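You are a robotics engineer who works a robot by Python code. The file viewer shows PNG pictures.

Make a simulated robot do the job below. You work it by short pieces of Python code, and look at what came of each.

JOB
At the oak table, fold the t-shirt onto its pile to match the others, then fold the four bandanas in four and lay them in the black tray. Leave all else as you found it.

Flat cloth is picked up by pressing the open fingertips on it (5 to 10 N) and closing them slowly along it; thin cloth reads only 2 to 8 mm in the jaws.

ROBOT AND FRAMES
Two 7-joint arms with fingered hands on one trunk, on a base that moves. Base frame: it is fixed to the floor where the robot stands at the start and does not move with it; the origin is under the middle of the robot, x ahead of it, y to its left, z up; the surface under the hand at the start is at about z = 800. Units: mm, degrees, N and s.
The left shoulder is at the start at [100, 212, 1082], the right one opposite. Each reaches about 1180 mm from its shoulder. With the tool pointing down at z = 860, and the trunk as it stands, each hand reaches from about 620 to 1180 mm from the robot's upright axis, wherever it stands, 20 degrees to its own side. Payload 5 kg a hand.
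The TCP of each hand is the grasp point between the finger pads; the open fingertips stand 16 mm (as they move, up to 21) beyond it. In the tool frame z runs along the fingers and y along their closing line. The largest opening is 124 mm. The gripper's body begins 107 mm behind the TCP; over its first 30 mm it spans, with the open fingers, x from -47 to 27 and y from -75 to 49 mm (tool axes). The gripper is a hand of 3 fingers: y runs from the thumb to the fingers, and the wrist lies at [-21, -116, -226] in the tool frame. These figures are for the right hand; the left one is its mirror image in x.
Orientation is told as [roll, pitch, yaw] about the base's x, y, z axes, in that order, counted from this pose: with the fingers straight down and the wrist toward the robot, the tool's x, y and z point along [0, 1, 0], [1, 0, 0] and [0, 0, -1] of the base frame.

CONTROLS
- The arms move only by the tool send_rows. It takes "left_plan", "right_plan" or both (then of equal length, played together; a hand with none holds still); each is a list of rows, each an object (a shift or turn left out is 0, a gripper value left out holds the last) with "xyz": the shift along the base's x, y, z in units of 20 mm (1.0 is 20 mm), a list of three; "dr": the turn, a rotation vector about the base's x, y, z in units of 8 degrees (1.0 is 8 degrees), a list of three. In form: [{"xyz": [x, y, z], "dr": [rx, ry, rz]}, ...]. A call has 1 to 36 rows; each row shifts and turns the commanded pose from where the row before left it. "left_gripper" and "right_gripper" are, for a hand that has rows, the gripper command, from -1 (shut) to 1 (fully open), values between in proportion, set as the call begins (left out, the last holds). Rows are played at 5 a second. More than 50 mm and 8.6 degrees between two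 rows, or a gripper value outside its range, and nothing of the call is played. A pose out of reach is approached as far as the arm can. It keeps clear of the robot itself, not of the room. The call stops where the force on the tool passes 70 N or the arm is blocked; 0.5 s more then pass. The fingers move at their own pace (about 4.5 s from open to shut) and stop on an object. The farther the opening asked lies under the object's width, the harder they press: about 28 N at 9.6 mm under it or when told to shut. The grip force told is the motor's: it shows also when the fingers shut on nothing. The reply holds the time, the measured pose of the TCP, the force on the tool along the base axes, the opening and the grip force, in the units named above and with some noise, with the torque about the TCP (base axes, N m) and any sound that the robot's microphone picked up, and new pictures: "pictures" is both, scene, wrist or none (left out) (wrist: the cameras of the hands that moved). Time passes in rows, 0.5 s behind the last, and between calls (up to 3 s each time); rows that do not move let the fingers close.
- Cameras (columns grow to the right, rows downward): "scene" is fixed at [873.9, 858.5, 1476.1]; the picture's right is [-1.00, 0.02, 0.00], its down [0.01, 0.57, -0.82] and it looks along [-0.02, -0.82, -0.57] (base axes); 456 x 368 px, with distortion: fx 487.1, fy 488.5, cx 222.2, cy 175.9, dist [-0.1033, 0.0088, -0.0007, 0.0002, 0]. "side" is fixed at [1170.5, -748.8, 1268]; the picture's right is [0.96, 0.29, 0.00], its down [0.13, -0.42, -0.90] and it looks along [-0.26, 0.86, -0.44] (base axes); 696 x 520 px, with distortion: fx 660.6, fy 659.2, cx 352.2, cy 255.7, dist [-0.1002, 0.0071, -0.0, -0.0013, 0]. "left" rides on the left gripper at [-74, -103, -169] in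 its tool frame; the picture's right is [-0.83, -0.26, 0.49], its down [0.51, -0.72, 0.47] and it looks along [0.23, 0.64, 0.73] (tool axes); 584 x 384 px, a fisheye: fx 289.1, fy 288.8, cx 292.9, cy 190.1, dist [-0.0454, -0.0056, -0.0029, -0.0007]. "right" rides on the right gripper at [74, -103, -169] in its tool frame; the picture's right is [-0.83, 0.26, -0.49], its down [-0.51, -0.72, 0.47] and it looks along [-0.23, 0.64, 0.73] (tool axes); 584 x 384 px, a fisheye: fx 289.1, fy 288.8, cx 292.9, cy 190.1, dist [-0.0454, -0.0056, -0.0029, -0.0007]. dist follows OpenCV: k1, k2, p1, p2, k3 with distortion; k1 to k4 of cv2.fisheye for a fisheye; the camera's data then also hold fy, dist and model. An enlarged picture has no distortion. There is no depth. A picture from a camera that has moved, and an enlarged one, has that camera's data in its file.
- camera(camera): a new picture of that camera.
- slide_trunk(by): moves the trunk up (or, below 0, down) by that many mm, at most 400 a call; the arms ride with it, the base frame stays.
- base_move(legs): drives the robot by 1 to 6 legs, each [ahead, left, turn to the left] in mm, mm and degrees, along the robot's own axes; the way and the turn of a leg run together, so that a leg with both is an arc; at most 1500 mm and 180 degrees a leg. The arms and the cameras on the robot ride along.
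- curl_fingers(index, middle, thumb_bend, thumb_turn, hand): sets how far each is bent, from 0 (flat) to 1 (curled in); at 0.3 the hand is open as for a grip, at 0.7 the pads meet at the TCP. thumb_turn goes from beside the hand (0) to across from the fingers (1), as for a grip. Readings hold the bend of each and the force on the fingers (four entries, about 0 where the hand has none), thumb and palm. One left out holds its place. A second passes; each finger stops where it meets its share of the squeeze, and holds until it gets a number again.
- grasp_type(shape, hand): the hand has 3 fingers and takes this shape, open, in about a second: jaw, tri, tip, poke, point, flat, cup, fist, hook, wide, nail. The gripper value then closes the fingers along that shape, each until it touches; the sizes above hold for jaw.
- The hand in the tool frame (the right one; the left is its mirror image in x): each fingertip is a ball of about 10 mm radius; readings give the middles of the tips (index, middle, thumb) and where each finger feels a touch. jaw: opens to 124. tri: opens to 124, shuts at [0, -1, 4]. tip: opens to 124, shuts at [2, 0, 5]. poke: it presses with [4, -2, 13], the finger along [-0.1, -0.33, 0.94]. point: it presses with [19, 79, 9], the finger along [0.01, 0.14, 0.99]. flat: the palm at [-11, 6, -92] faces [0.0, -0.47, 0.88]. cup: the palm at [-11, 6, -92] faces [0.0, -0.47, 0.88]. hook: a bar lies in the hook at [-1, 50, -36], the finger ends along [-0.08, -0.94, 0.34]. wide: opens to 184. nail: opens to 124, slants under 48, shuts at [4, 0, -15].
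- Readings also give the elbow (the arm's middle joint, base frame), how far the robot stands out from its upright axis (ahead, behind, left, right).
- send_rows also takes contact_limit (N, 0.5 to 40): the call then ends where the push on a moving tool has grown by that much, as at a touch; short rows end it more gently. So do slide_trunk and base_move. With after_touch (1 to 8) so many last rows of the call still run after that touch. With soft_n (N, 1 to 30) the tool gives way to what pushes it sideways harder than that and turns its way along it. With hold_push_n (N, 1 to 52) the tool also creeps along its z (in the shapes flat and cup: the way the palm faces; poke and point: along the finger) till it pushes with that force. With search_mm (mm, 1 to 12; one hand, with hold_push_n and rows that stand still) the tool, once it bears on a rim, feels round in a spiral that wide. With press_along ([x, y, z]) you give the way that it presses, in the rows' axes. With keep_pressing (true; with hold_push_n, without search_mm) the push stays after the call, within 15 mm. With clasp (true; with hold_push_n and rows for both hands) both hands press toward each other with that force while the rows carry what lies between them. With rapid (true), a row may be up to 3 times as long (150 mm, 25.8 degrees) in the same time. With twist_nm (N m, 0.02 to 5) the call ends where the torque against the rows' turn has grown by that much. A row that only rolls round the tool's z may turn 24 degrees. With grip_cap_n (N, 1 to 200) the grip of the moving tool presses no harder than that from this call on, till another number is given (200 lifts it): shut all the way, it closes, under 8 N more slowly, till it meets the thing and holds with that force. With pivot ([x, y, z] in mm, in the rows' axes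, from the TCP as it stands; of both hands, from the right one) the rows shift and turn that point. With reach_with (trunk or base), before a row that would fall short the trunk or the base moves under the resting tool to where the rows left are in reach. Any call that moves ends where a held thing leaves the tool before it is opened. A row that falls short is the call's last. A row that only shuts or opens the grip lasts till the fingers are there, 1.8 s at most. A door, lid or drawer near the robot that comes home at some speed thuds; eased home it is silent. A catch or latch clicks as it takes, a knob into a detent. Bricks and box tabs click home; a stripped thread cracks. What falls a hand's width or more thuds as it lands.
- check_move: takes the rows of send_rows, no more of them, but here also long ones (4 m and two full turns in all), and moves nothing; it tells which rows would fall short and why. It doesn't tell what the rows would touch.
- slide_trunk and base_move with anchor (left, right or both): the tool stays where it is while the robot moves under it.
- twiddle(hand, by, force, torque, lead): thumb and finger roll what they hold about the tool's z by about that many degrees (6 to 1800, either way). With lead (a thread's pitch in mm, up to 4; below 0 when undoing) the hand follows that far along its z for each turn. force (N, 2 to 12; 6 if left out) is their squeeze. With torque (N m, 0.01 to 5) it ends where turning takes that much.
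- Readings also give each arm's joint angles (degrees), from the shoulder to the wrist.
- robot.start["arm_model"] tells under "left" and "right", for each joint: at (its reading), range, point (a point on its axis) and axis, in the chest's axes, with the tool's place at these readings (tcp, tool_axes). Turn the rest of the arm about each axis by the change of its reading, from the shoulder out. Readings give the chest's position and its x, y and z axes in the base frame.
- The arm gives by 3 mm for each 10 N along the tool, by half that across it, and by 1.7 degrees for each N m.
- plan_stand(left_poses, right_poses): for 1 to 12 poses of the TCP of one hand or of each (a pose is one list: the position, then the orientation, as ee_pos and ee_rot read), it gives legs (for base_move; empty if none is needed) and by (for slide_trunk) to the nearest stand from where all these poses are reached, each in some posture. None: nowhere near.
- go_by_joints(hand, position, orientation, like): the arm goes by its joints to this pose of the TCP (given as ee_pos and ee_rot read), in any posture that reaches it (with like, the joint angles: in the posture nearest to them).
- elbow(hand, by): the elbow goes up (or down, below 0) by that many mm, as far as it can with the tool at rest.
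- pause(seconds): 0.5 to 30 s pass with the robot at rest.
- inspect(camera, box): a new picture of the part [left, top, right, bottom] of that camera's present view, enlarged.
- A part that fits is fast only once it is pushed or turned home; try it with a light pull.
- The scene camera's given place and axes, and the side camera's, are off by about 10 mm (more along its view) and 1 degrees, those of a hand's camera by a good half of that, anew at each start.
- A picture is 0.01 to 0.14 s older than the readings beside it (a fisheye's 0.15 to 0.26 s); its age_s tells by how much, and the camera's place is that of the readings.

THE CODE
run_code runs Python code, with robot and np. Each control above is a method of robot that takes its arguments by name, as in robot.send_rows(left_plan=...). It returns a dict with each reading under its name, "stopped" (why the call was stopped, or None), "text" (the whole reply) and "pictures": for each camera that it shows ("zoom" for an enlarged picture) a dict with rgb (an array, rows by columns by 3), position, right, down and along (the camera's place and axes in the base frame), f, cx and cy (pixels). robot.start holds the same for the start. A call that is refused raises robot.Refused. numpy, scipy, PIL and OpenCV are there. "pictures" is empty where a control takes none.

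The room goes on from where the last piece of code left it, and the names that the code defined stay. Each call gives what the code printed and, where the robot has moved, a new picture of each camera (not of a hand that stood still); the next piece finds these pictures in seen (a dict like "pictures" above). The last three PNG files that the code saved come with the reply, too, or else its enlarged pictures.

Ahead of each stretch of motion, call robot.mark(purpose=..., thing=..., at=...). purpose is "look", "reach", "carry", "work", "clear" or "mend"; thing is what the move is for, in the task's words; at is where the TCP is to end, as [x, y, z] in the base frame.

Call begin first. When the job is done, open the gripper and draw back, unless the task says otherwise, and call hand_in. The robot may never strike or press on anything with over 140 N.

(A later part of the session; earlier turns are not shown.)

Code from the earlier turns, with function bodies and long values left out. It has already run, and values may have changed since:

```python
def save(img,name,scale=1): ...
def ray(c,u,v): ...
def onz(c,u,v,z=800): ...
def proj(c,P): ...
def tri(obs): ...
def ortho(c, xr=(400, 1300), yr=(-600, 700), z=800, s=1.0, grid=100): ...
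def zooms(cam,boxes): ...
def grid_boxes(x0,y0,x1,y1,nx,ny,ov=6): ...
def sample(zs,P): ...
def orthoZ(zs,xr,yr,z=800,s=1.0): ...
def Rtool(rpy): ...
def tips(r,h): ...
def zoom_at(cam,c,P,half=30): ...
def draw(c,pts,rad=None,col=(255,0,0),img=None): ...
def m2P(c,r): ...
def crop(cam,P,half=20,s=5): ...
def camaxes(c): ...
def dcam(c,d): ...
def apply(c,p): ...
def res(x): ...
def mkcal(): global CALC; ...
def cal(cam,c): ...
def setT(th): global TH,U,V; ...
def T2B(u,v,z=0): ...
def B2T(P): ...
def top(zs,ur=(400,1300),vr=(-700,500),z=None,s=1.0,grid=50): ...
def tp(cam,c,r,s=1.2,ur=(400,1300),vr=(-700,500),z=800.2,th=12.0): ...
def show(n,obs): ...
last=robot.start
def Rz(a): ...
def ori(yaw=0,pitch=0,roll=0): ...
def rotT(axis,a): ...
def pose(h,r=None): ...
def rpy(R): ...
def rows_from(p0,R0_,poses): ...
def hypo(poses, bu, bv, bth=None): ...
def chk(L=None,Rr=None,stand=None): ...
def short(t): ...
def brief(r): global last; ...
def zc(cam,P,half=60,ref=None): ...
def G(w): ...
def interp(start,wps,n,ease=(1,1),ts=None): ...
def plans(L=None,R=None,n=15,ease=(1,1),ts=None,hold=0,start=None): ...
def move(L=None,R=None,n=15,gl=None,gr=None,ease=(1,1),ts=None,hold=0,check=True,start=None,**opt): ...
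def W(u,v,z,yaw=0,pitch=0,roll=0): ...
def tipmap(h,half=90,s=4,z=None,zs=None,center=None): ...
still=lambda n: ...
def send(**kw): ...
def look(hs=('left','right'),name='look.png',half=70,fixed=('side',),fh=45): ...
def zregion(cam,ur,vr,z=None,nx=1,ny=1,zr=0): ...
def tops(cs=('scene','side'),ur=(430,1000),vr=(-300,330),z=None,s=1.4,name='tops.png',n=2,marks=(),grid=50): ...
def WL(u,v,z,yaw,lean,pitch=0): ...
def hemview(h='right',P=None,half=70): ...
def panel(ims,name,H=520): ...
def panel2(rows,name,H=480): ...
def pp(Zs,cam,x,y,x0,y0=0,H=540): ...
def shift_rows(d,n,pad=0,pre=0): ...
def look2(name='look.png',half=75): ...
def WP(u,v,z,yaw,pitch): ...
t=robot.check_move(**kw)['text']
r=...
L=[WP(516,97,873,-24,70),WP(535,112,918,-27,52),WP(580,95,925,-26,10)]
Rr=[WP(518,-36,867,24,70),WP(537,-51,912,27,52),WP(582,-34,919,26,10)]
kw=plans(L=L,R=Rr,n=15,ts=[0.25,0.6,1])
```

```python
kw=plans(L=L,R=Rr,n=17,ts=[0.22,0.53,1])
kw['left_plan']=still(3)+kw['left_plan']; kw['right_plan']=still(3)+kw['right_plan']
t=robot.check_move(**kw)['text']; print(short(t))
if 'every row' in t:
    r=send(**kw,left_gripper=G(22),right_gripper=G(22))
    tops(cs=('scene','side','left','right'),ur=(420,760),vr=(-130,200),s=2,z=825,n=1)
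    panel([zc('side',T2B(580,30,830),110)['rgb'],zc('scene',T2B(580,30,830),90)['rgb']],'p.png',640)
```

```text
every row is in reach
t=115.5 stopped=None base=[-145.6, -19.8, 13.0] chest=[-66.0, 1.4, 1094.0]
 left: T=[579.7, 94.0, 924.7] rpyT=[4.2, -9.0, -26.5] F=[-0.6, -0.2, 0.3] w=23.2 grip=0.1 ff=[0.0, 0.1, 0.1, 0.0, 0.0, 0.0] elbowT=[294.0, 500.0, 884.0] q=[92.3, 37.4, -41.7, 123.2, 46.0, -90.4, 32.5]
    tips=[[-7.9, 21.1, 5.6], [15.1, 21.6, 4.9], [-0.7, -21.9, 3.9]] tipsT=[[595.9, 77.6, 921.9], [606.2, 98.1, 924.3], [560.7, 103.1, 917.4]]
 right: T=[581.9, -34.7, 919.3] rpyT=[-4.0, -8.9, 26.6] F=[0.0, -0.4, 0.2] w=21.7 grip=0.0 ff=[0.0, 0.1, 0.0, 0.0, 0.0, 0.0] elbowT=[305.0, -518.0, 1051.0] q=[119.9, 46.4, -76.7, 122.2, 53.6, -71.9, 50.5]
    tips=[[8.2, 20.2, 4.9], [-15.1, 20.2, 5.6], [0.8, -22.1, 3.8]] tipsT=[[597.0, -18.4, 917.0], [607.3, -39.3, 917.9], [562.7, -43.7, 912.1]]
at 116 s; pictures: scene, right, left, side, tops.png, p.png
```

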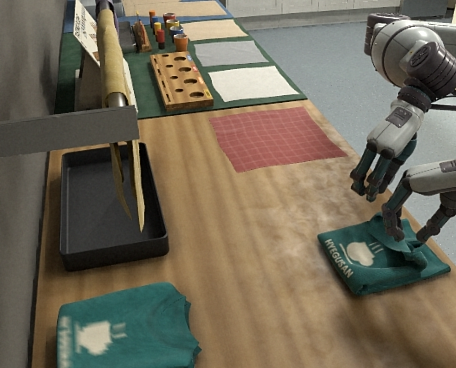

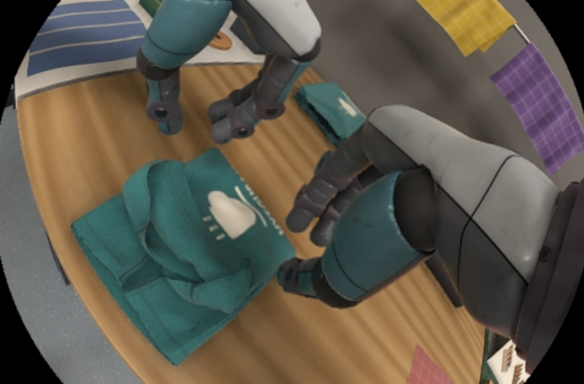

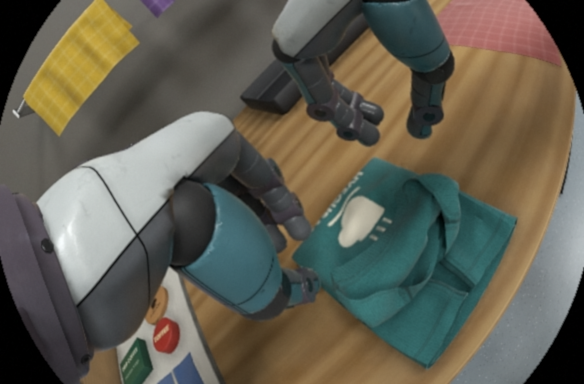

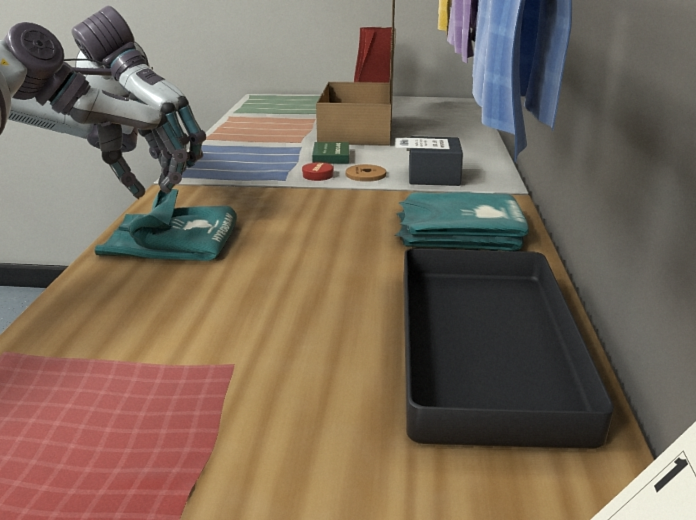

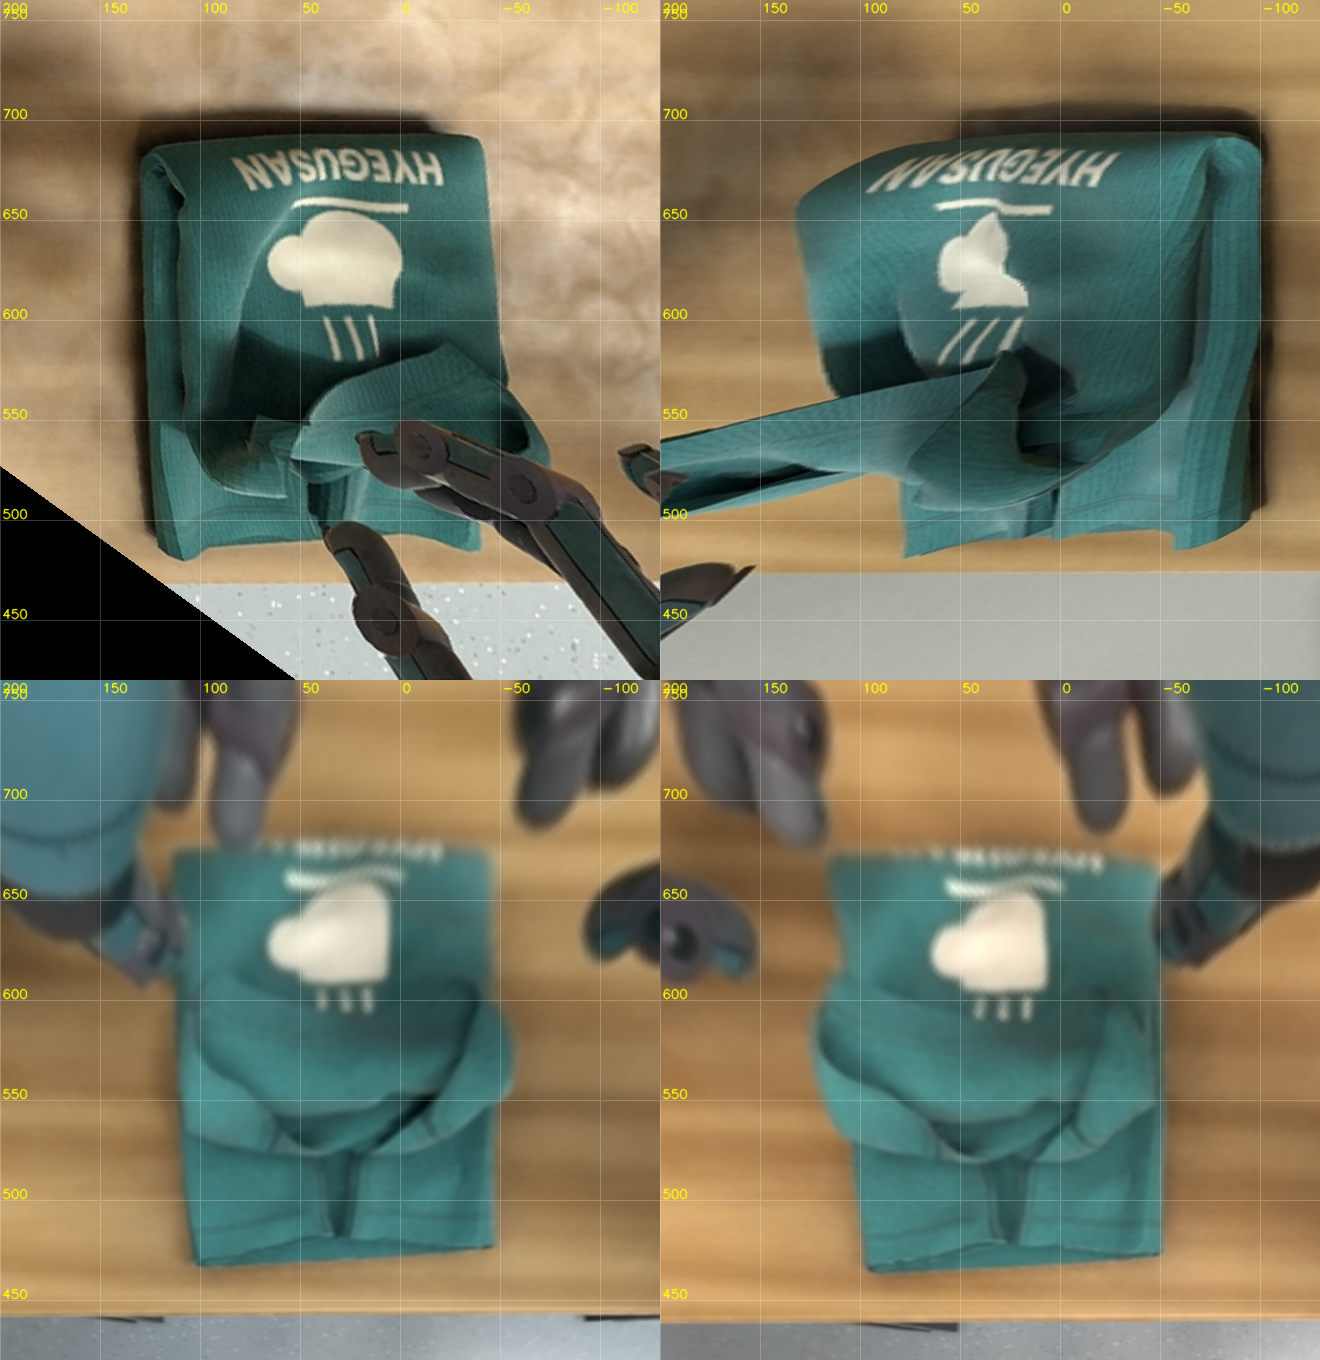

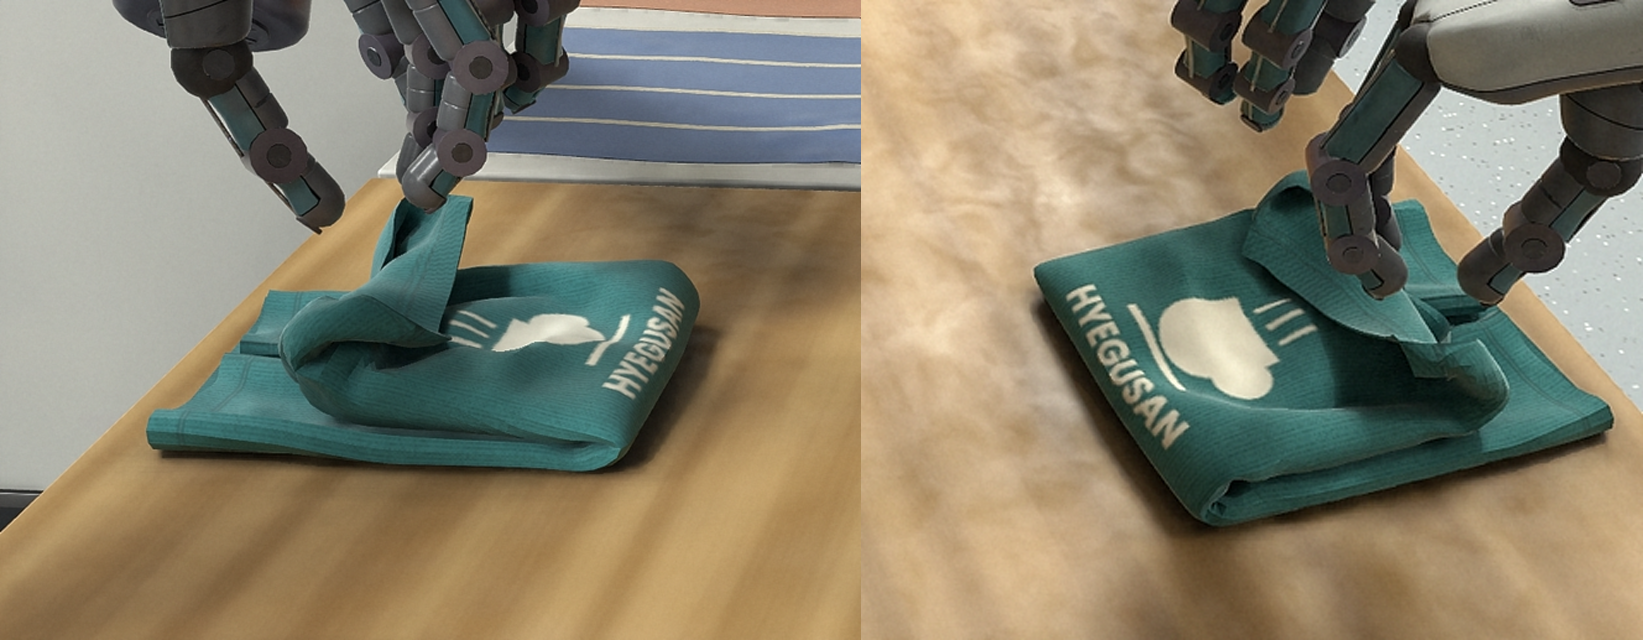

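```python
robot.mark(purpose='work',thing='t-shirt',at=[float(a) for a in T2B(455,-30,847)])
r=move(L=[W(622,87,895,-26),W(622,85,862,-26),W(575,85,858,-27),W(515,84,856,-29)],R=[W(624,-27,888,26),W(624,-25,855,26),W(577,-25,851,27),W(517,-27,849,29)],n=17,ts=[0.25,0.45,0.7,1],ease=(1,0))
if r: panel([zc('side',T2B(560,30,830),110)['rgb'],zc('scene',T2B(560,30,830),90)['rgb'],zc('left',T2B(510,20,830),130)['rgb']],'p.png',560)
```

```text
>> ["left joints allow a turn about the tool's z of: [220.0, -50.0]", "right joints allow a turn about the tool's z of: [50.0, -220.0]"]
t=119.4 stopped=None base=[-145.7, -19.8, 13.0] chest=[-66.3, 1.4, 1093.6]
 left: T=[515.1, 84.3, 856.2] rpyT=[0.4, -0.3, -28.7] F=[-0.4, -0.2, 0.4] w=23.2 grip=0.0 ff=[0.0, 0.0, 0.0, 0.0, 0.0, 0.0] elbowT=[270.0, 507.0, 855.0] q=[87.0, 38.6, -43.4, 127.1, 50.3, -92.8, 35.0]
    tips=[[-7.9, 21.1, 5.6], [15.1, 21.6, 4.9], [-0.7, -21.9, 3.9]] tipsT=[[529.9, 67.3, 850.7], [541.4, 87.2, 851.5], [495.6, 94.2, 852.2]]
 right: T=[516.0, -27.2, 848.9] rpyT=[-0.1, -0.2, 28.5] F=[0.0, -0.1, 0.2] w=21.7 grip=0.0 ff=[0.0, 0.0, 0.2, 0.0, 0.1, 0.0] elbowT=[298.0, -523.0, 1025.0] q=[115.9, 47.3, -79.1, 126.2, 57.3, -72.8, 52.2]
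    tips=[[8.2, 20.2, 4.9], [-15.1, 20.2, 5.6], [0.8, -22.1, 3.8]] tipsT=[[529.8, -10.3, 844.1], [540.9, -30.8, 843.4], [496.2, -37.0, 845.0]]
at 119 s; pictures: scene, right, left, side, p.png
```

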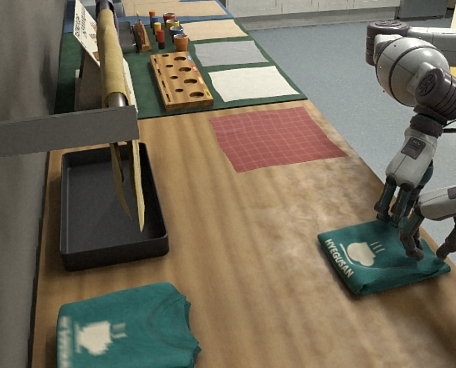

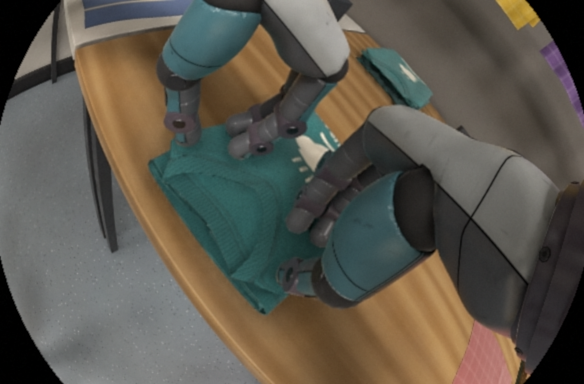

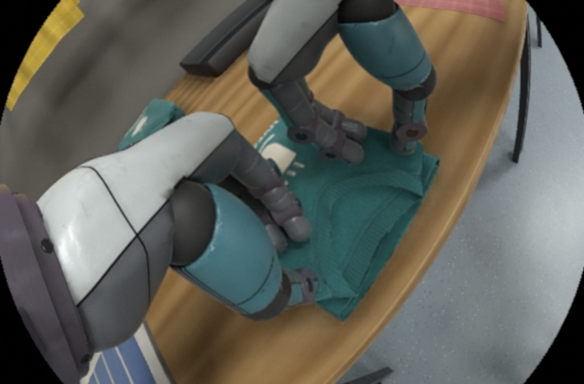

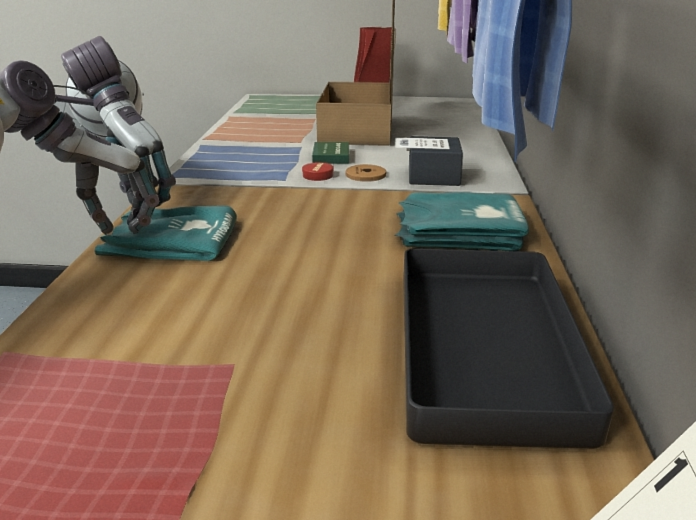

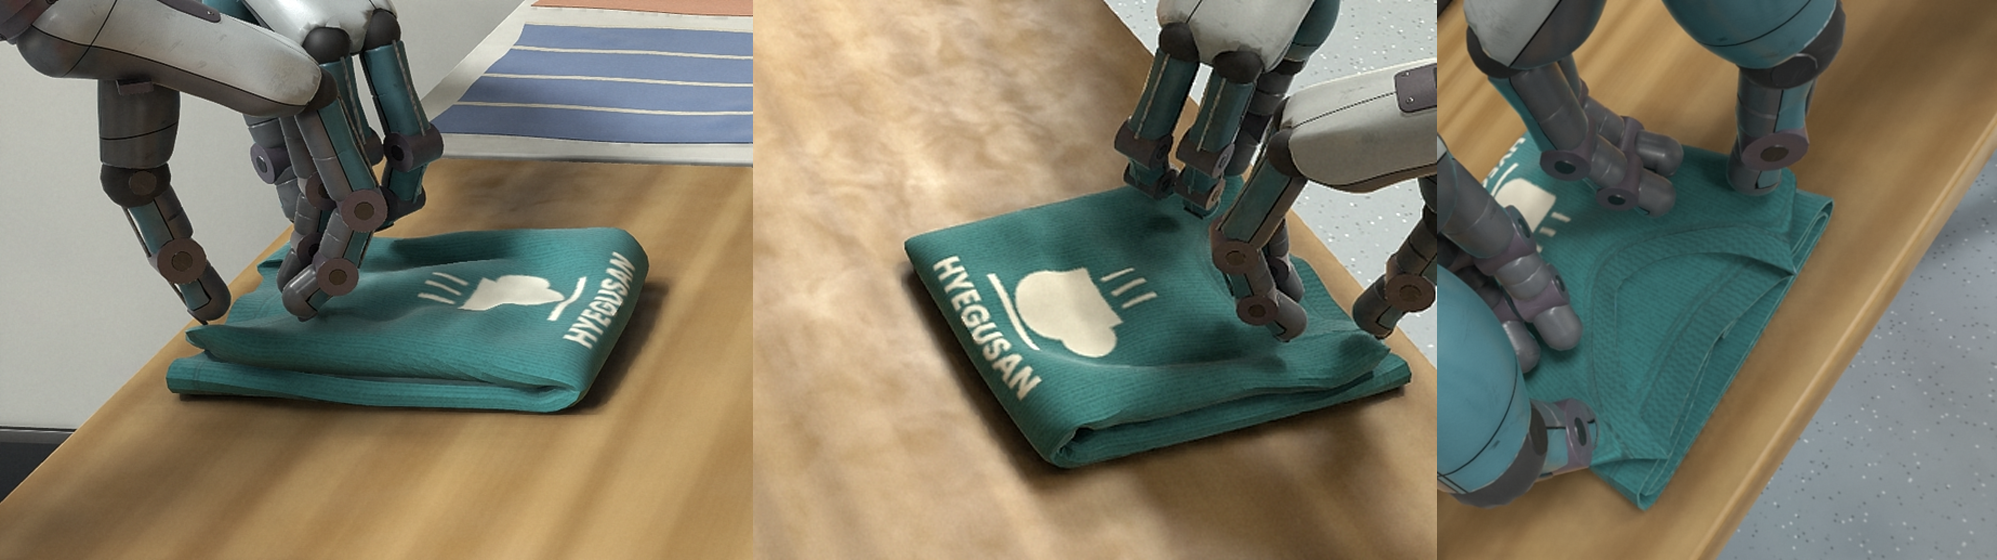

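```python
for stand in [(-30,14),(4,14),(4,50),(40,50)]:
    L=[WP(671,87,830,-24,-10),WP(660,90,1050,-24,0),WP(985,168,1050,-24,15),WP(1100,168,935,-24,15),WP(1180,168,870,-24,15)]
    Rr=[WP(671,-25,825,24,-10),WP(660,-22,1045,24,0),WP(985,56,1045,24,15),WP(1100,56,930,24,15),WP(1180,56,865,24,15)]
    print(stand,short(chk(L,Rr,stand)))
```

```text
(-30, 14) left hand would fall short: row 5 (row 5: the arm is stretched; short by 48.0 mm and 0.0 degrees; the last pose is in reach with the trunk moved by -200.0 mm; with reach_with the robot looks for a place from which the rows are in reach) | right hand would fall short: row 5 (row 5: the arm is stretched; short by 75.0 mm and 0.0 degrees; no clear posture reaches the last pose from here; it does with the base 100.0 mm ahead and 0.0 to the left and the trunk moved by -150.0; with reach_with the robot looks for a place from which the rows are in reach)
(4, 14) left hand would fall short: row 5 (row 5: the arm is stretched; short by 5.0 mm and 0.0 degrees; the last pose is in reach with the trunk moved by -50.0 mm; with reach_with the robot looks for a place from which the rows are in reach) | right hand would fall short: row 5 (row 5: the arm is stretched; short by 30.0 mm and 0.0 degrees; the last pose is in reach with the trunk moved by -100.0 mm; with reach_with the robot looks for a place from which the rows are in reach)
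(4, 50) left hand would fall short: row 5 (row 5: the arm is stretched; short by 6.0 mm and 0.0 degrees; the last pose is in reach with the trunk moved by -50.0 mm; with reach_with the robot looks for a place from which the rows are in reach) | right hand would fall short: row 5 (row 5: the arm is stretched; short by 22.0 mm and 0.0 degrees; the last pose is in reach with the trunk moved by -100.0 mm; with reach_with the robot looks for a place from which the rows are in reach)
(40, 50) every row is in reach
at 119 s; pictures: scene, side
```

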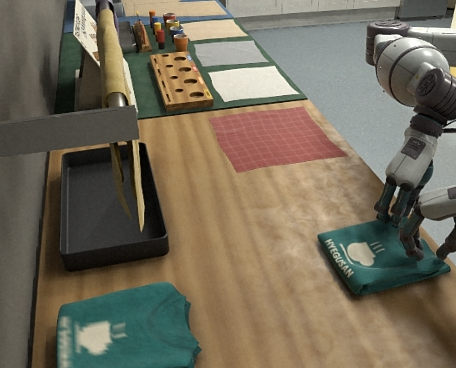

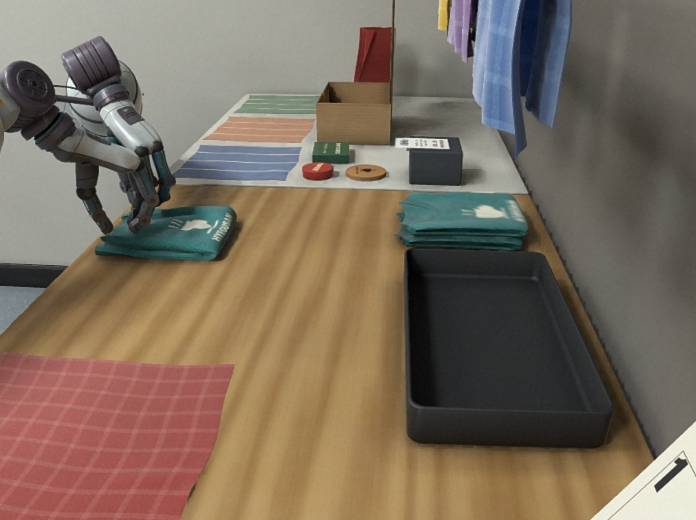

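```python
robot.mark(purpose='reach',thing='t-shirt',at=[float(a) for a in T2B(671,-25,825)])
r=move(L=[WP(490,75,880,-26,-3),WP(478,55,892,-24,-10)],R=[WP(490,-37,874,26,-3),WP(478,-57,887,24,-10)],n=7,gl=45,gr=45)
r=brief(robot.elbow(hand='left',by=140))
```

```text
>> ["left joints allow a turn about the tool's z of: [220.0, -40.0]", "right joints allow a turn about the tool's z of: [40.0, -220.0]"]
t=121.2 stopped=None base=[-145.6, -19.7, 13.0] chest=[-66.4, 1.5, 1094.5]
 left: T=[478.2, 56.0, 891.3] rpyT=[-4.3, 9.3, -24.6] F=[-0.1, -0.2, -0.3] w=44.3 grip=0.0 ff=[0.0, 0.1, 0.0, 0.0, 0.0, 0.1] elbowT=[314.0, 486.0, 901.0] q=[96.3, 35.8, -48.1, 125.7, 61.5, -101.2, 48.0]
    tips=[[-7.4, 32.0, 5.0], [15.4, 32.1, 5.1], [0.1, -33.6, 3.9]] tipsT=[[503.0, 36.1, 881.8], [512.3, 56.8, 880.0], [447.4, 69.9, 892.9]]
 right: T=[479.0, -57.0, 886.8] rpyT=[4.1, 9.3, 24.7] F=[0.0, -0.2, 0.2] w=44.3 grip=0.1 ff=[0.1, 0.0, 0.1, 0.0, 0.0, 0.0] elbowT=[286.0, -538.0, 1053.0] q=[119.9, 49.8, -76.5, 126.5, 72.1, -79.3, 53.6]
    tips=[[7.8, 32.3, 5.1], [-14.8, 32.2, 5.1], [0.5, -33.2, 3.9]] tipsT=[[503.9, -36.6, 877.1], [513.0, -57.2, 875.5], [448.3, -70.2, 888.4]]
t=122.8 stopped=None base=[-145.7, -19.8, 13.0] chest=[-66.8, 1.6, 1095.2]
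 left: T=[478.2, 55.4, 891.1] rpyT=[-4.4, 9.2, -24.6] F=[-0.2, 0.1, -0.1] w=44.3 grip=0.1 ff=[0.0, 0.1, 0.1, 0.0, 0.0, 0.0] elbowT=[312.0, 542.0, 1038.0] q=[117.6, 45.0, -73.5, 125.7, 70.4, -82.7, 56.2]
    tips=[[-7.4, 32.0, 5.0], [15.4, 32.1, 5.1], [0.1, -33.6, 3.9]] tipsT=[[503.1, 35.5, 881.6], [512.4, 56.3, 879.8], [447.4, 69.3, 892.6]]
 right: T=[478.7, -56.7, 886.5] rpyT=[4.0, 9.3, 24.7] F=[0.0, -0.4, 0.2] w=44.3 grip=0.1 ff=[0.0, 0.0, 0.0, 0.1, 0.0, 0.0] elbowT=[286.0, -538.0, 1053.0] q=[119.8, 49.7, -76.6, 126.5, 72.0, -79.3, 53.6]
    tips=[[7.8, 32.3, 5.1], [-14.8, 32.2, 5.1], [0.5, -33.2, 3.9]] tipsT=[[503.6, -36.3, 876.8], [512.7, -56.9, 875.3], [448.1, -70.0, 888.1]]
at 123 s; pictures: scene, right, left, side
```

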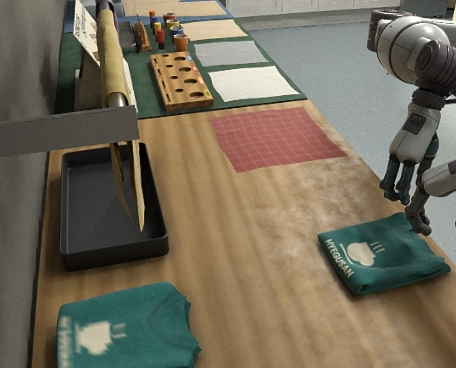

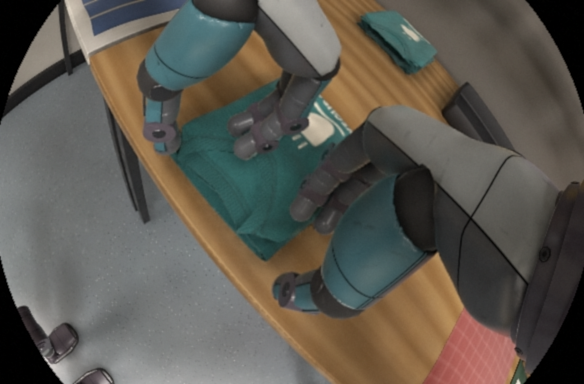

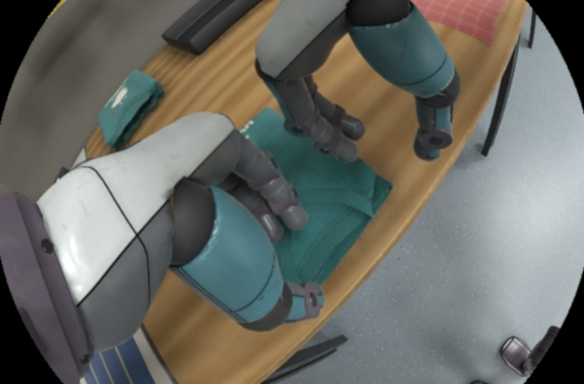

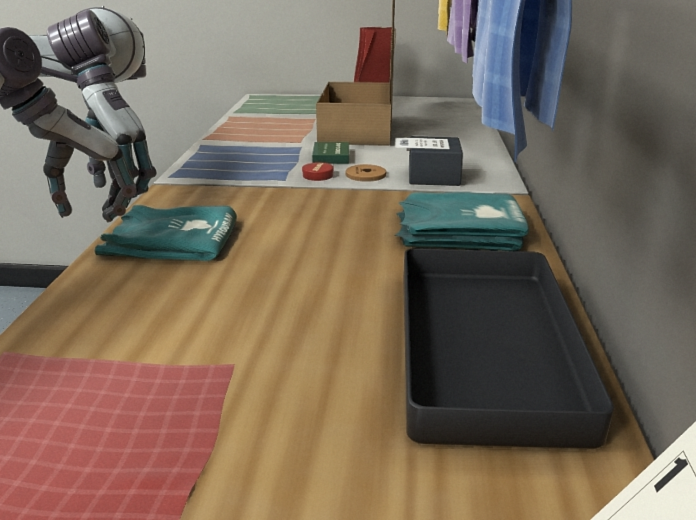

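```python
tops(cs=('scene','side'),ur=(420,760),vr=(-130,200),s=2.4,z=815,n=1,name='before.png')
r=brief(robot.base_move(legs=[[200,32,0]]))
tops(cs=('scene','side','left','right'),ur=(420,760),vr=(-130,200),s=2,z=815,n=1,marks=[B2T(t) for h in ('left','right') for t in tips(last,h)])
```

```text
t=125.0 stopped=None base=[36.4, 57.3, 12.8] chest=[117.1, 76.1, 1095.1]
 left: T=[673.9, 89.0, 891.7] rpyT=[-4.3, 9.4, -24.3] F=[-0.1, 0.1, -0.1] w=44.3 grip=0.0 ff=[0.1, 0.0, 0.1, 0.1, 0.1, 0.0] elbowT=[506.0, 575.0, 1038.0] q=[117.6, 44.9, -73.4, 125.6, 70.5, -82.9, 56.2]
    tips=[[-7.4, 32.0, 5.0], [15.4, 32.1, 5.1], [0.1, -33.6, 3.9]] tipsT=[[698.8, 69.2, 882.1], [708.0, 90.0, 880.3], [643.0, 102.7, 893.3]]
 right: T=[674.7, -22.8, 886.9] rpyT=[4.0, 9.3, 24.9] F=[-0.1, -0.1, 0.2] w=44.3 grip=0.1 ff=[0.0, 0.0, 0.1, 0.1, 0.0, 0.0] elbowT=[484.0, -505.0, 1053.0] q=[119.8, 49.7, -76.6, 126.5, 72.0, -79.3, 53.6]
    tips=[[7.8, 32.3, 5.1], [-14.8, 32.2, 5.1], [0.5, -33.2, 3.9]] tipsT=[[699.6, -2.3, 877.2], [708.7, -22.9, 875.7], [644.1, -36.2, 888.5]]
at 125 s; pictures: scene, right, left, side, before.png, tops.png
```

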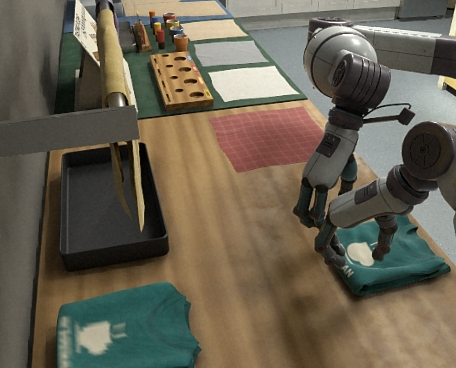

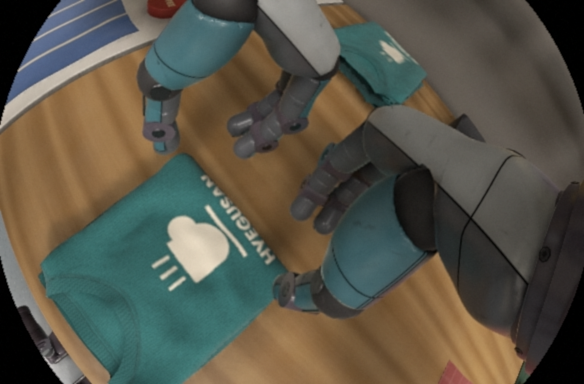

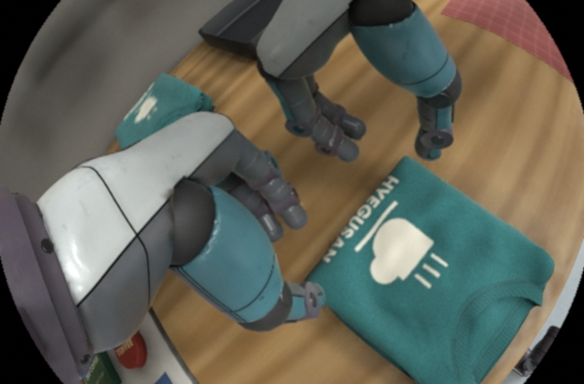

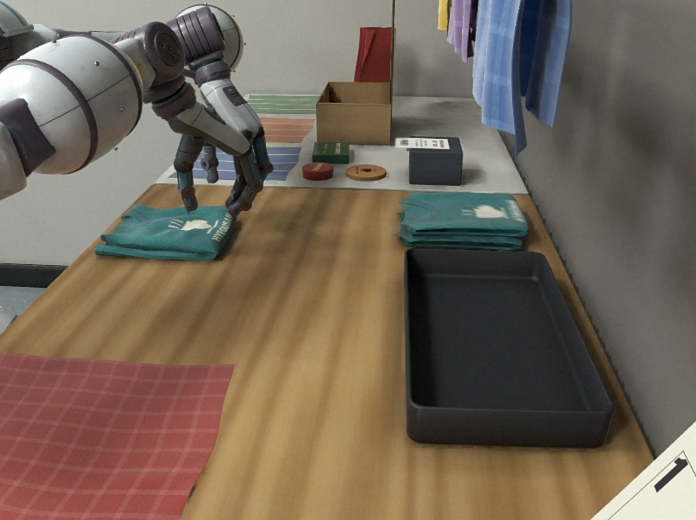

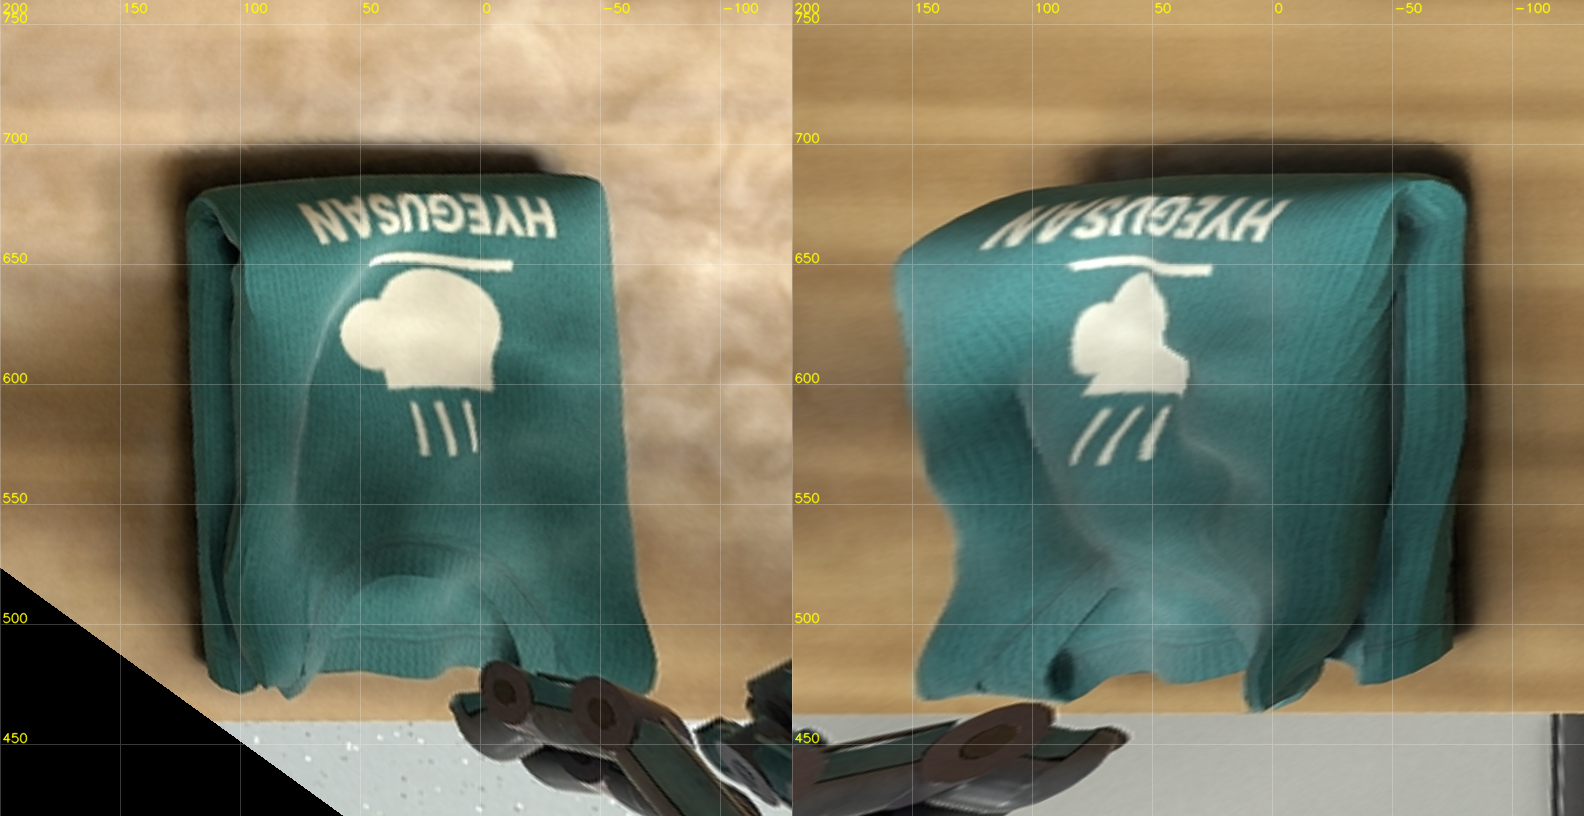

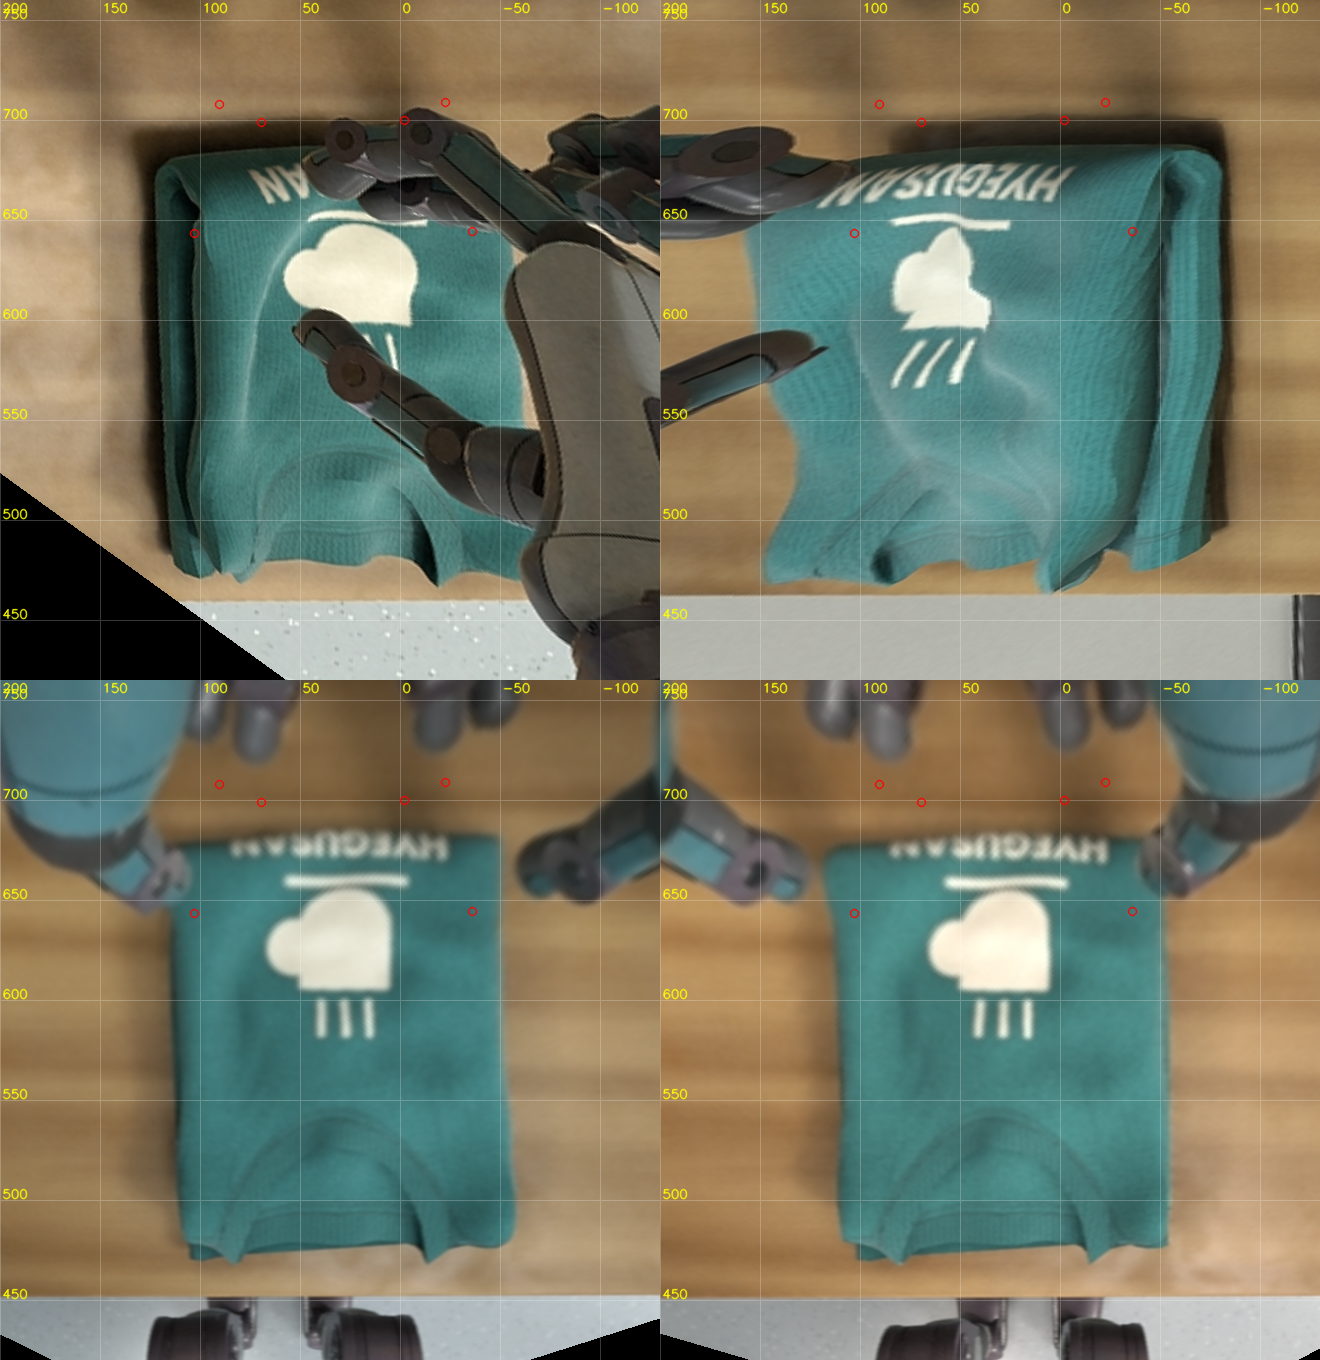

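```python
r=move(L=[WP(671,85,836,-24,-10)],R=[WP(673,-21,829,24,-10)],n=7,contact_limit=6)
r=send(left_plan=still(4),right_plan=still(4),hold_push_n=6)
look2()
```

```text
>> ["left joints allow a turn about the tool's z of: [220.0, -40.0]", "right joints allow a turn about the tool's z of: [40.0, -220.0]"]
t=127.9 stopped=None base=[36.6, 57.3, 12.8] chest=[117.7, 76.6, 1095.0]
 left: T=[671.9, 85.3, 835.6] rpyT=[-4.2, 9.0, -24.3] F=[-0.7, 0.1, 0.0] w=44.3 grip=0.0 ff=[0.0, 0.0, 0.0, 0.1, 0.0, 0.0] elbowT=[501.0, 576.0, 1009.0] q=[113.1, 45.1, -76.3, 126.4, 64.0, -79.9, 57.2]
    tips=[[-7.4, 32.0, 5.0], [15.4, 32.1, 5.1], [0.1, -33.6, 3.9]] tipsT=[[696.9, 65.6, 826.2], [706.1, 86.4, 824.4], [641.0, 99.1, 837.0]]
 right: T=[673.8, -21.3, 829.2] rpyT=[4.0, 9.3, 24.4] F=[0.0, -0.1, 0.1] w=44.3 grip=0.1 ff=[0.1, 0.1, 0.0, 0.1, 0.1, 0.0] elbowT=[479.0, -506.0, 1026.0] q=[115.4, 50.0, -79.5, 127.1, 65.7, -76.2, 55.0]
    tips=[[7.8, 32.3, 5.1], [-14.8, 32.2, 5.1], [0.5, -33.2, 3.9]] tipsT=[[698.8, -1.0, 819.5], [707.8, -21.7, 818.0], [643.0, -34.3, 830.8]]
t=129.2 stopped=None base=[36.6, 57.3, 12.8] chest=[117.6, 76.4, 1095.1]
 left: T=[670.1, 84.9, 827.2] rpyT=[-4.3, 9.0, -24.3] F=[0.3, 0.5, 0.9] w=45.0 grip=0.0 ff=[0.0, 0.1, 0.1, 0.1, 0.1, 0.1] elbowT=[499.0, 576.0, 1004.0] q=[112.4, 45.2, -76.6, 126.6, 63.1, -79.5, 57.4]
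    tips=[[-7.4, 32.0, 5.0], [15.4, 32.1, 5.1], [0.1, -33.6, 3.9]] tipsT=[[695.1, 65.2, 817.8], [704.2, 86.0, 816.0], [639.2, 98.7, 828.6]]
 right: T=[671.8, -21.0, 820.1] rpyT=[4.0, 9.3, 24.4] F=[0.1, -0.2, 0.6] w=44.3 grip=0.1 ff=[0.1, 0.0, 0.0, 0.0, 0.0, 0.0] elbowT=[478.0, -507.0, 1021.0] q=[114.5, 50.0, -79.8, 127.2, 64.6, -75.8, 55.3]
    tips=[[7.8, 32.3, 5.1], [-14.8, 32.2, 5.1], [0.5, -33.2, 3.9]] tipsT=[[696.8, -0.7, 810.4], [705.8, -21.4, 808.9], [641.0, -34.1, 821.7]]
at 129 s; pictures: scene, right, left, side, look.png
```

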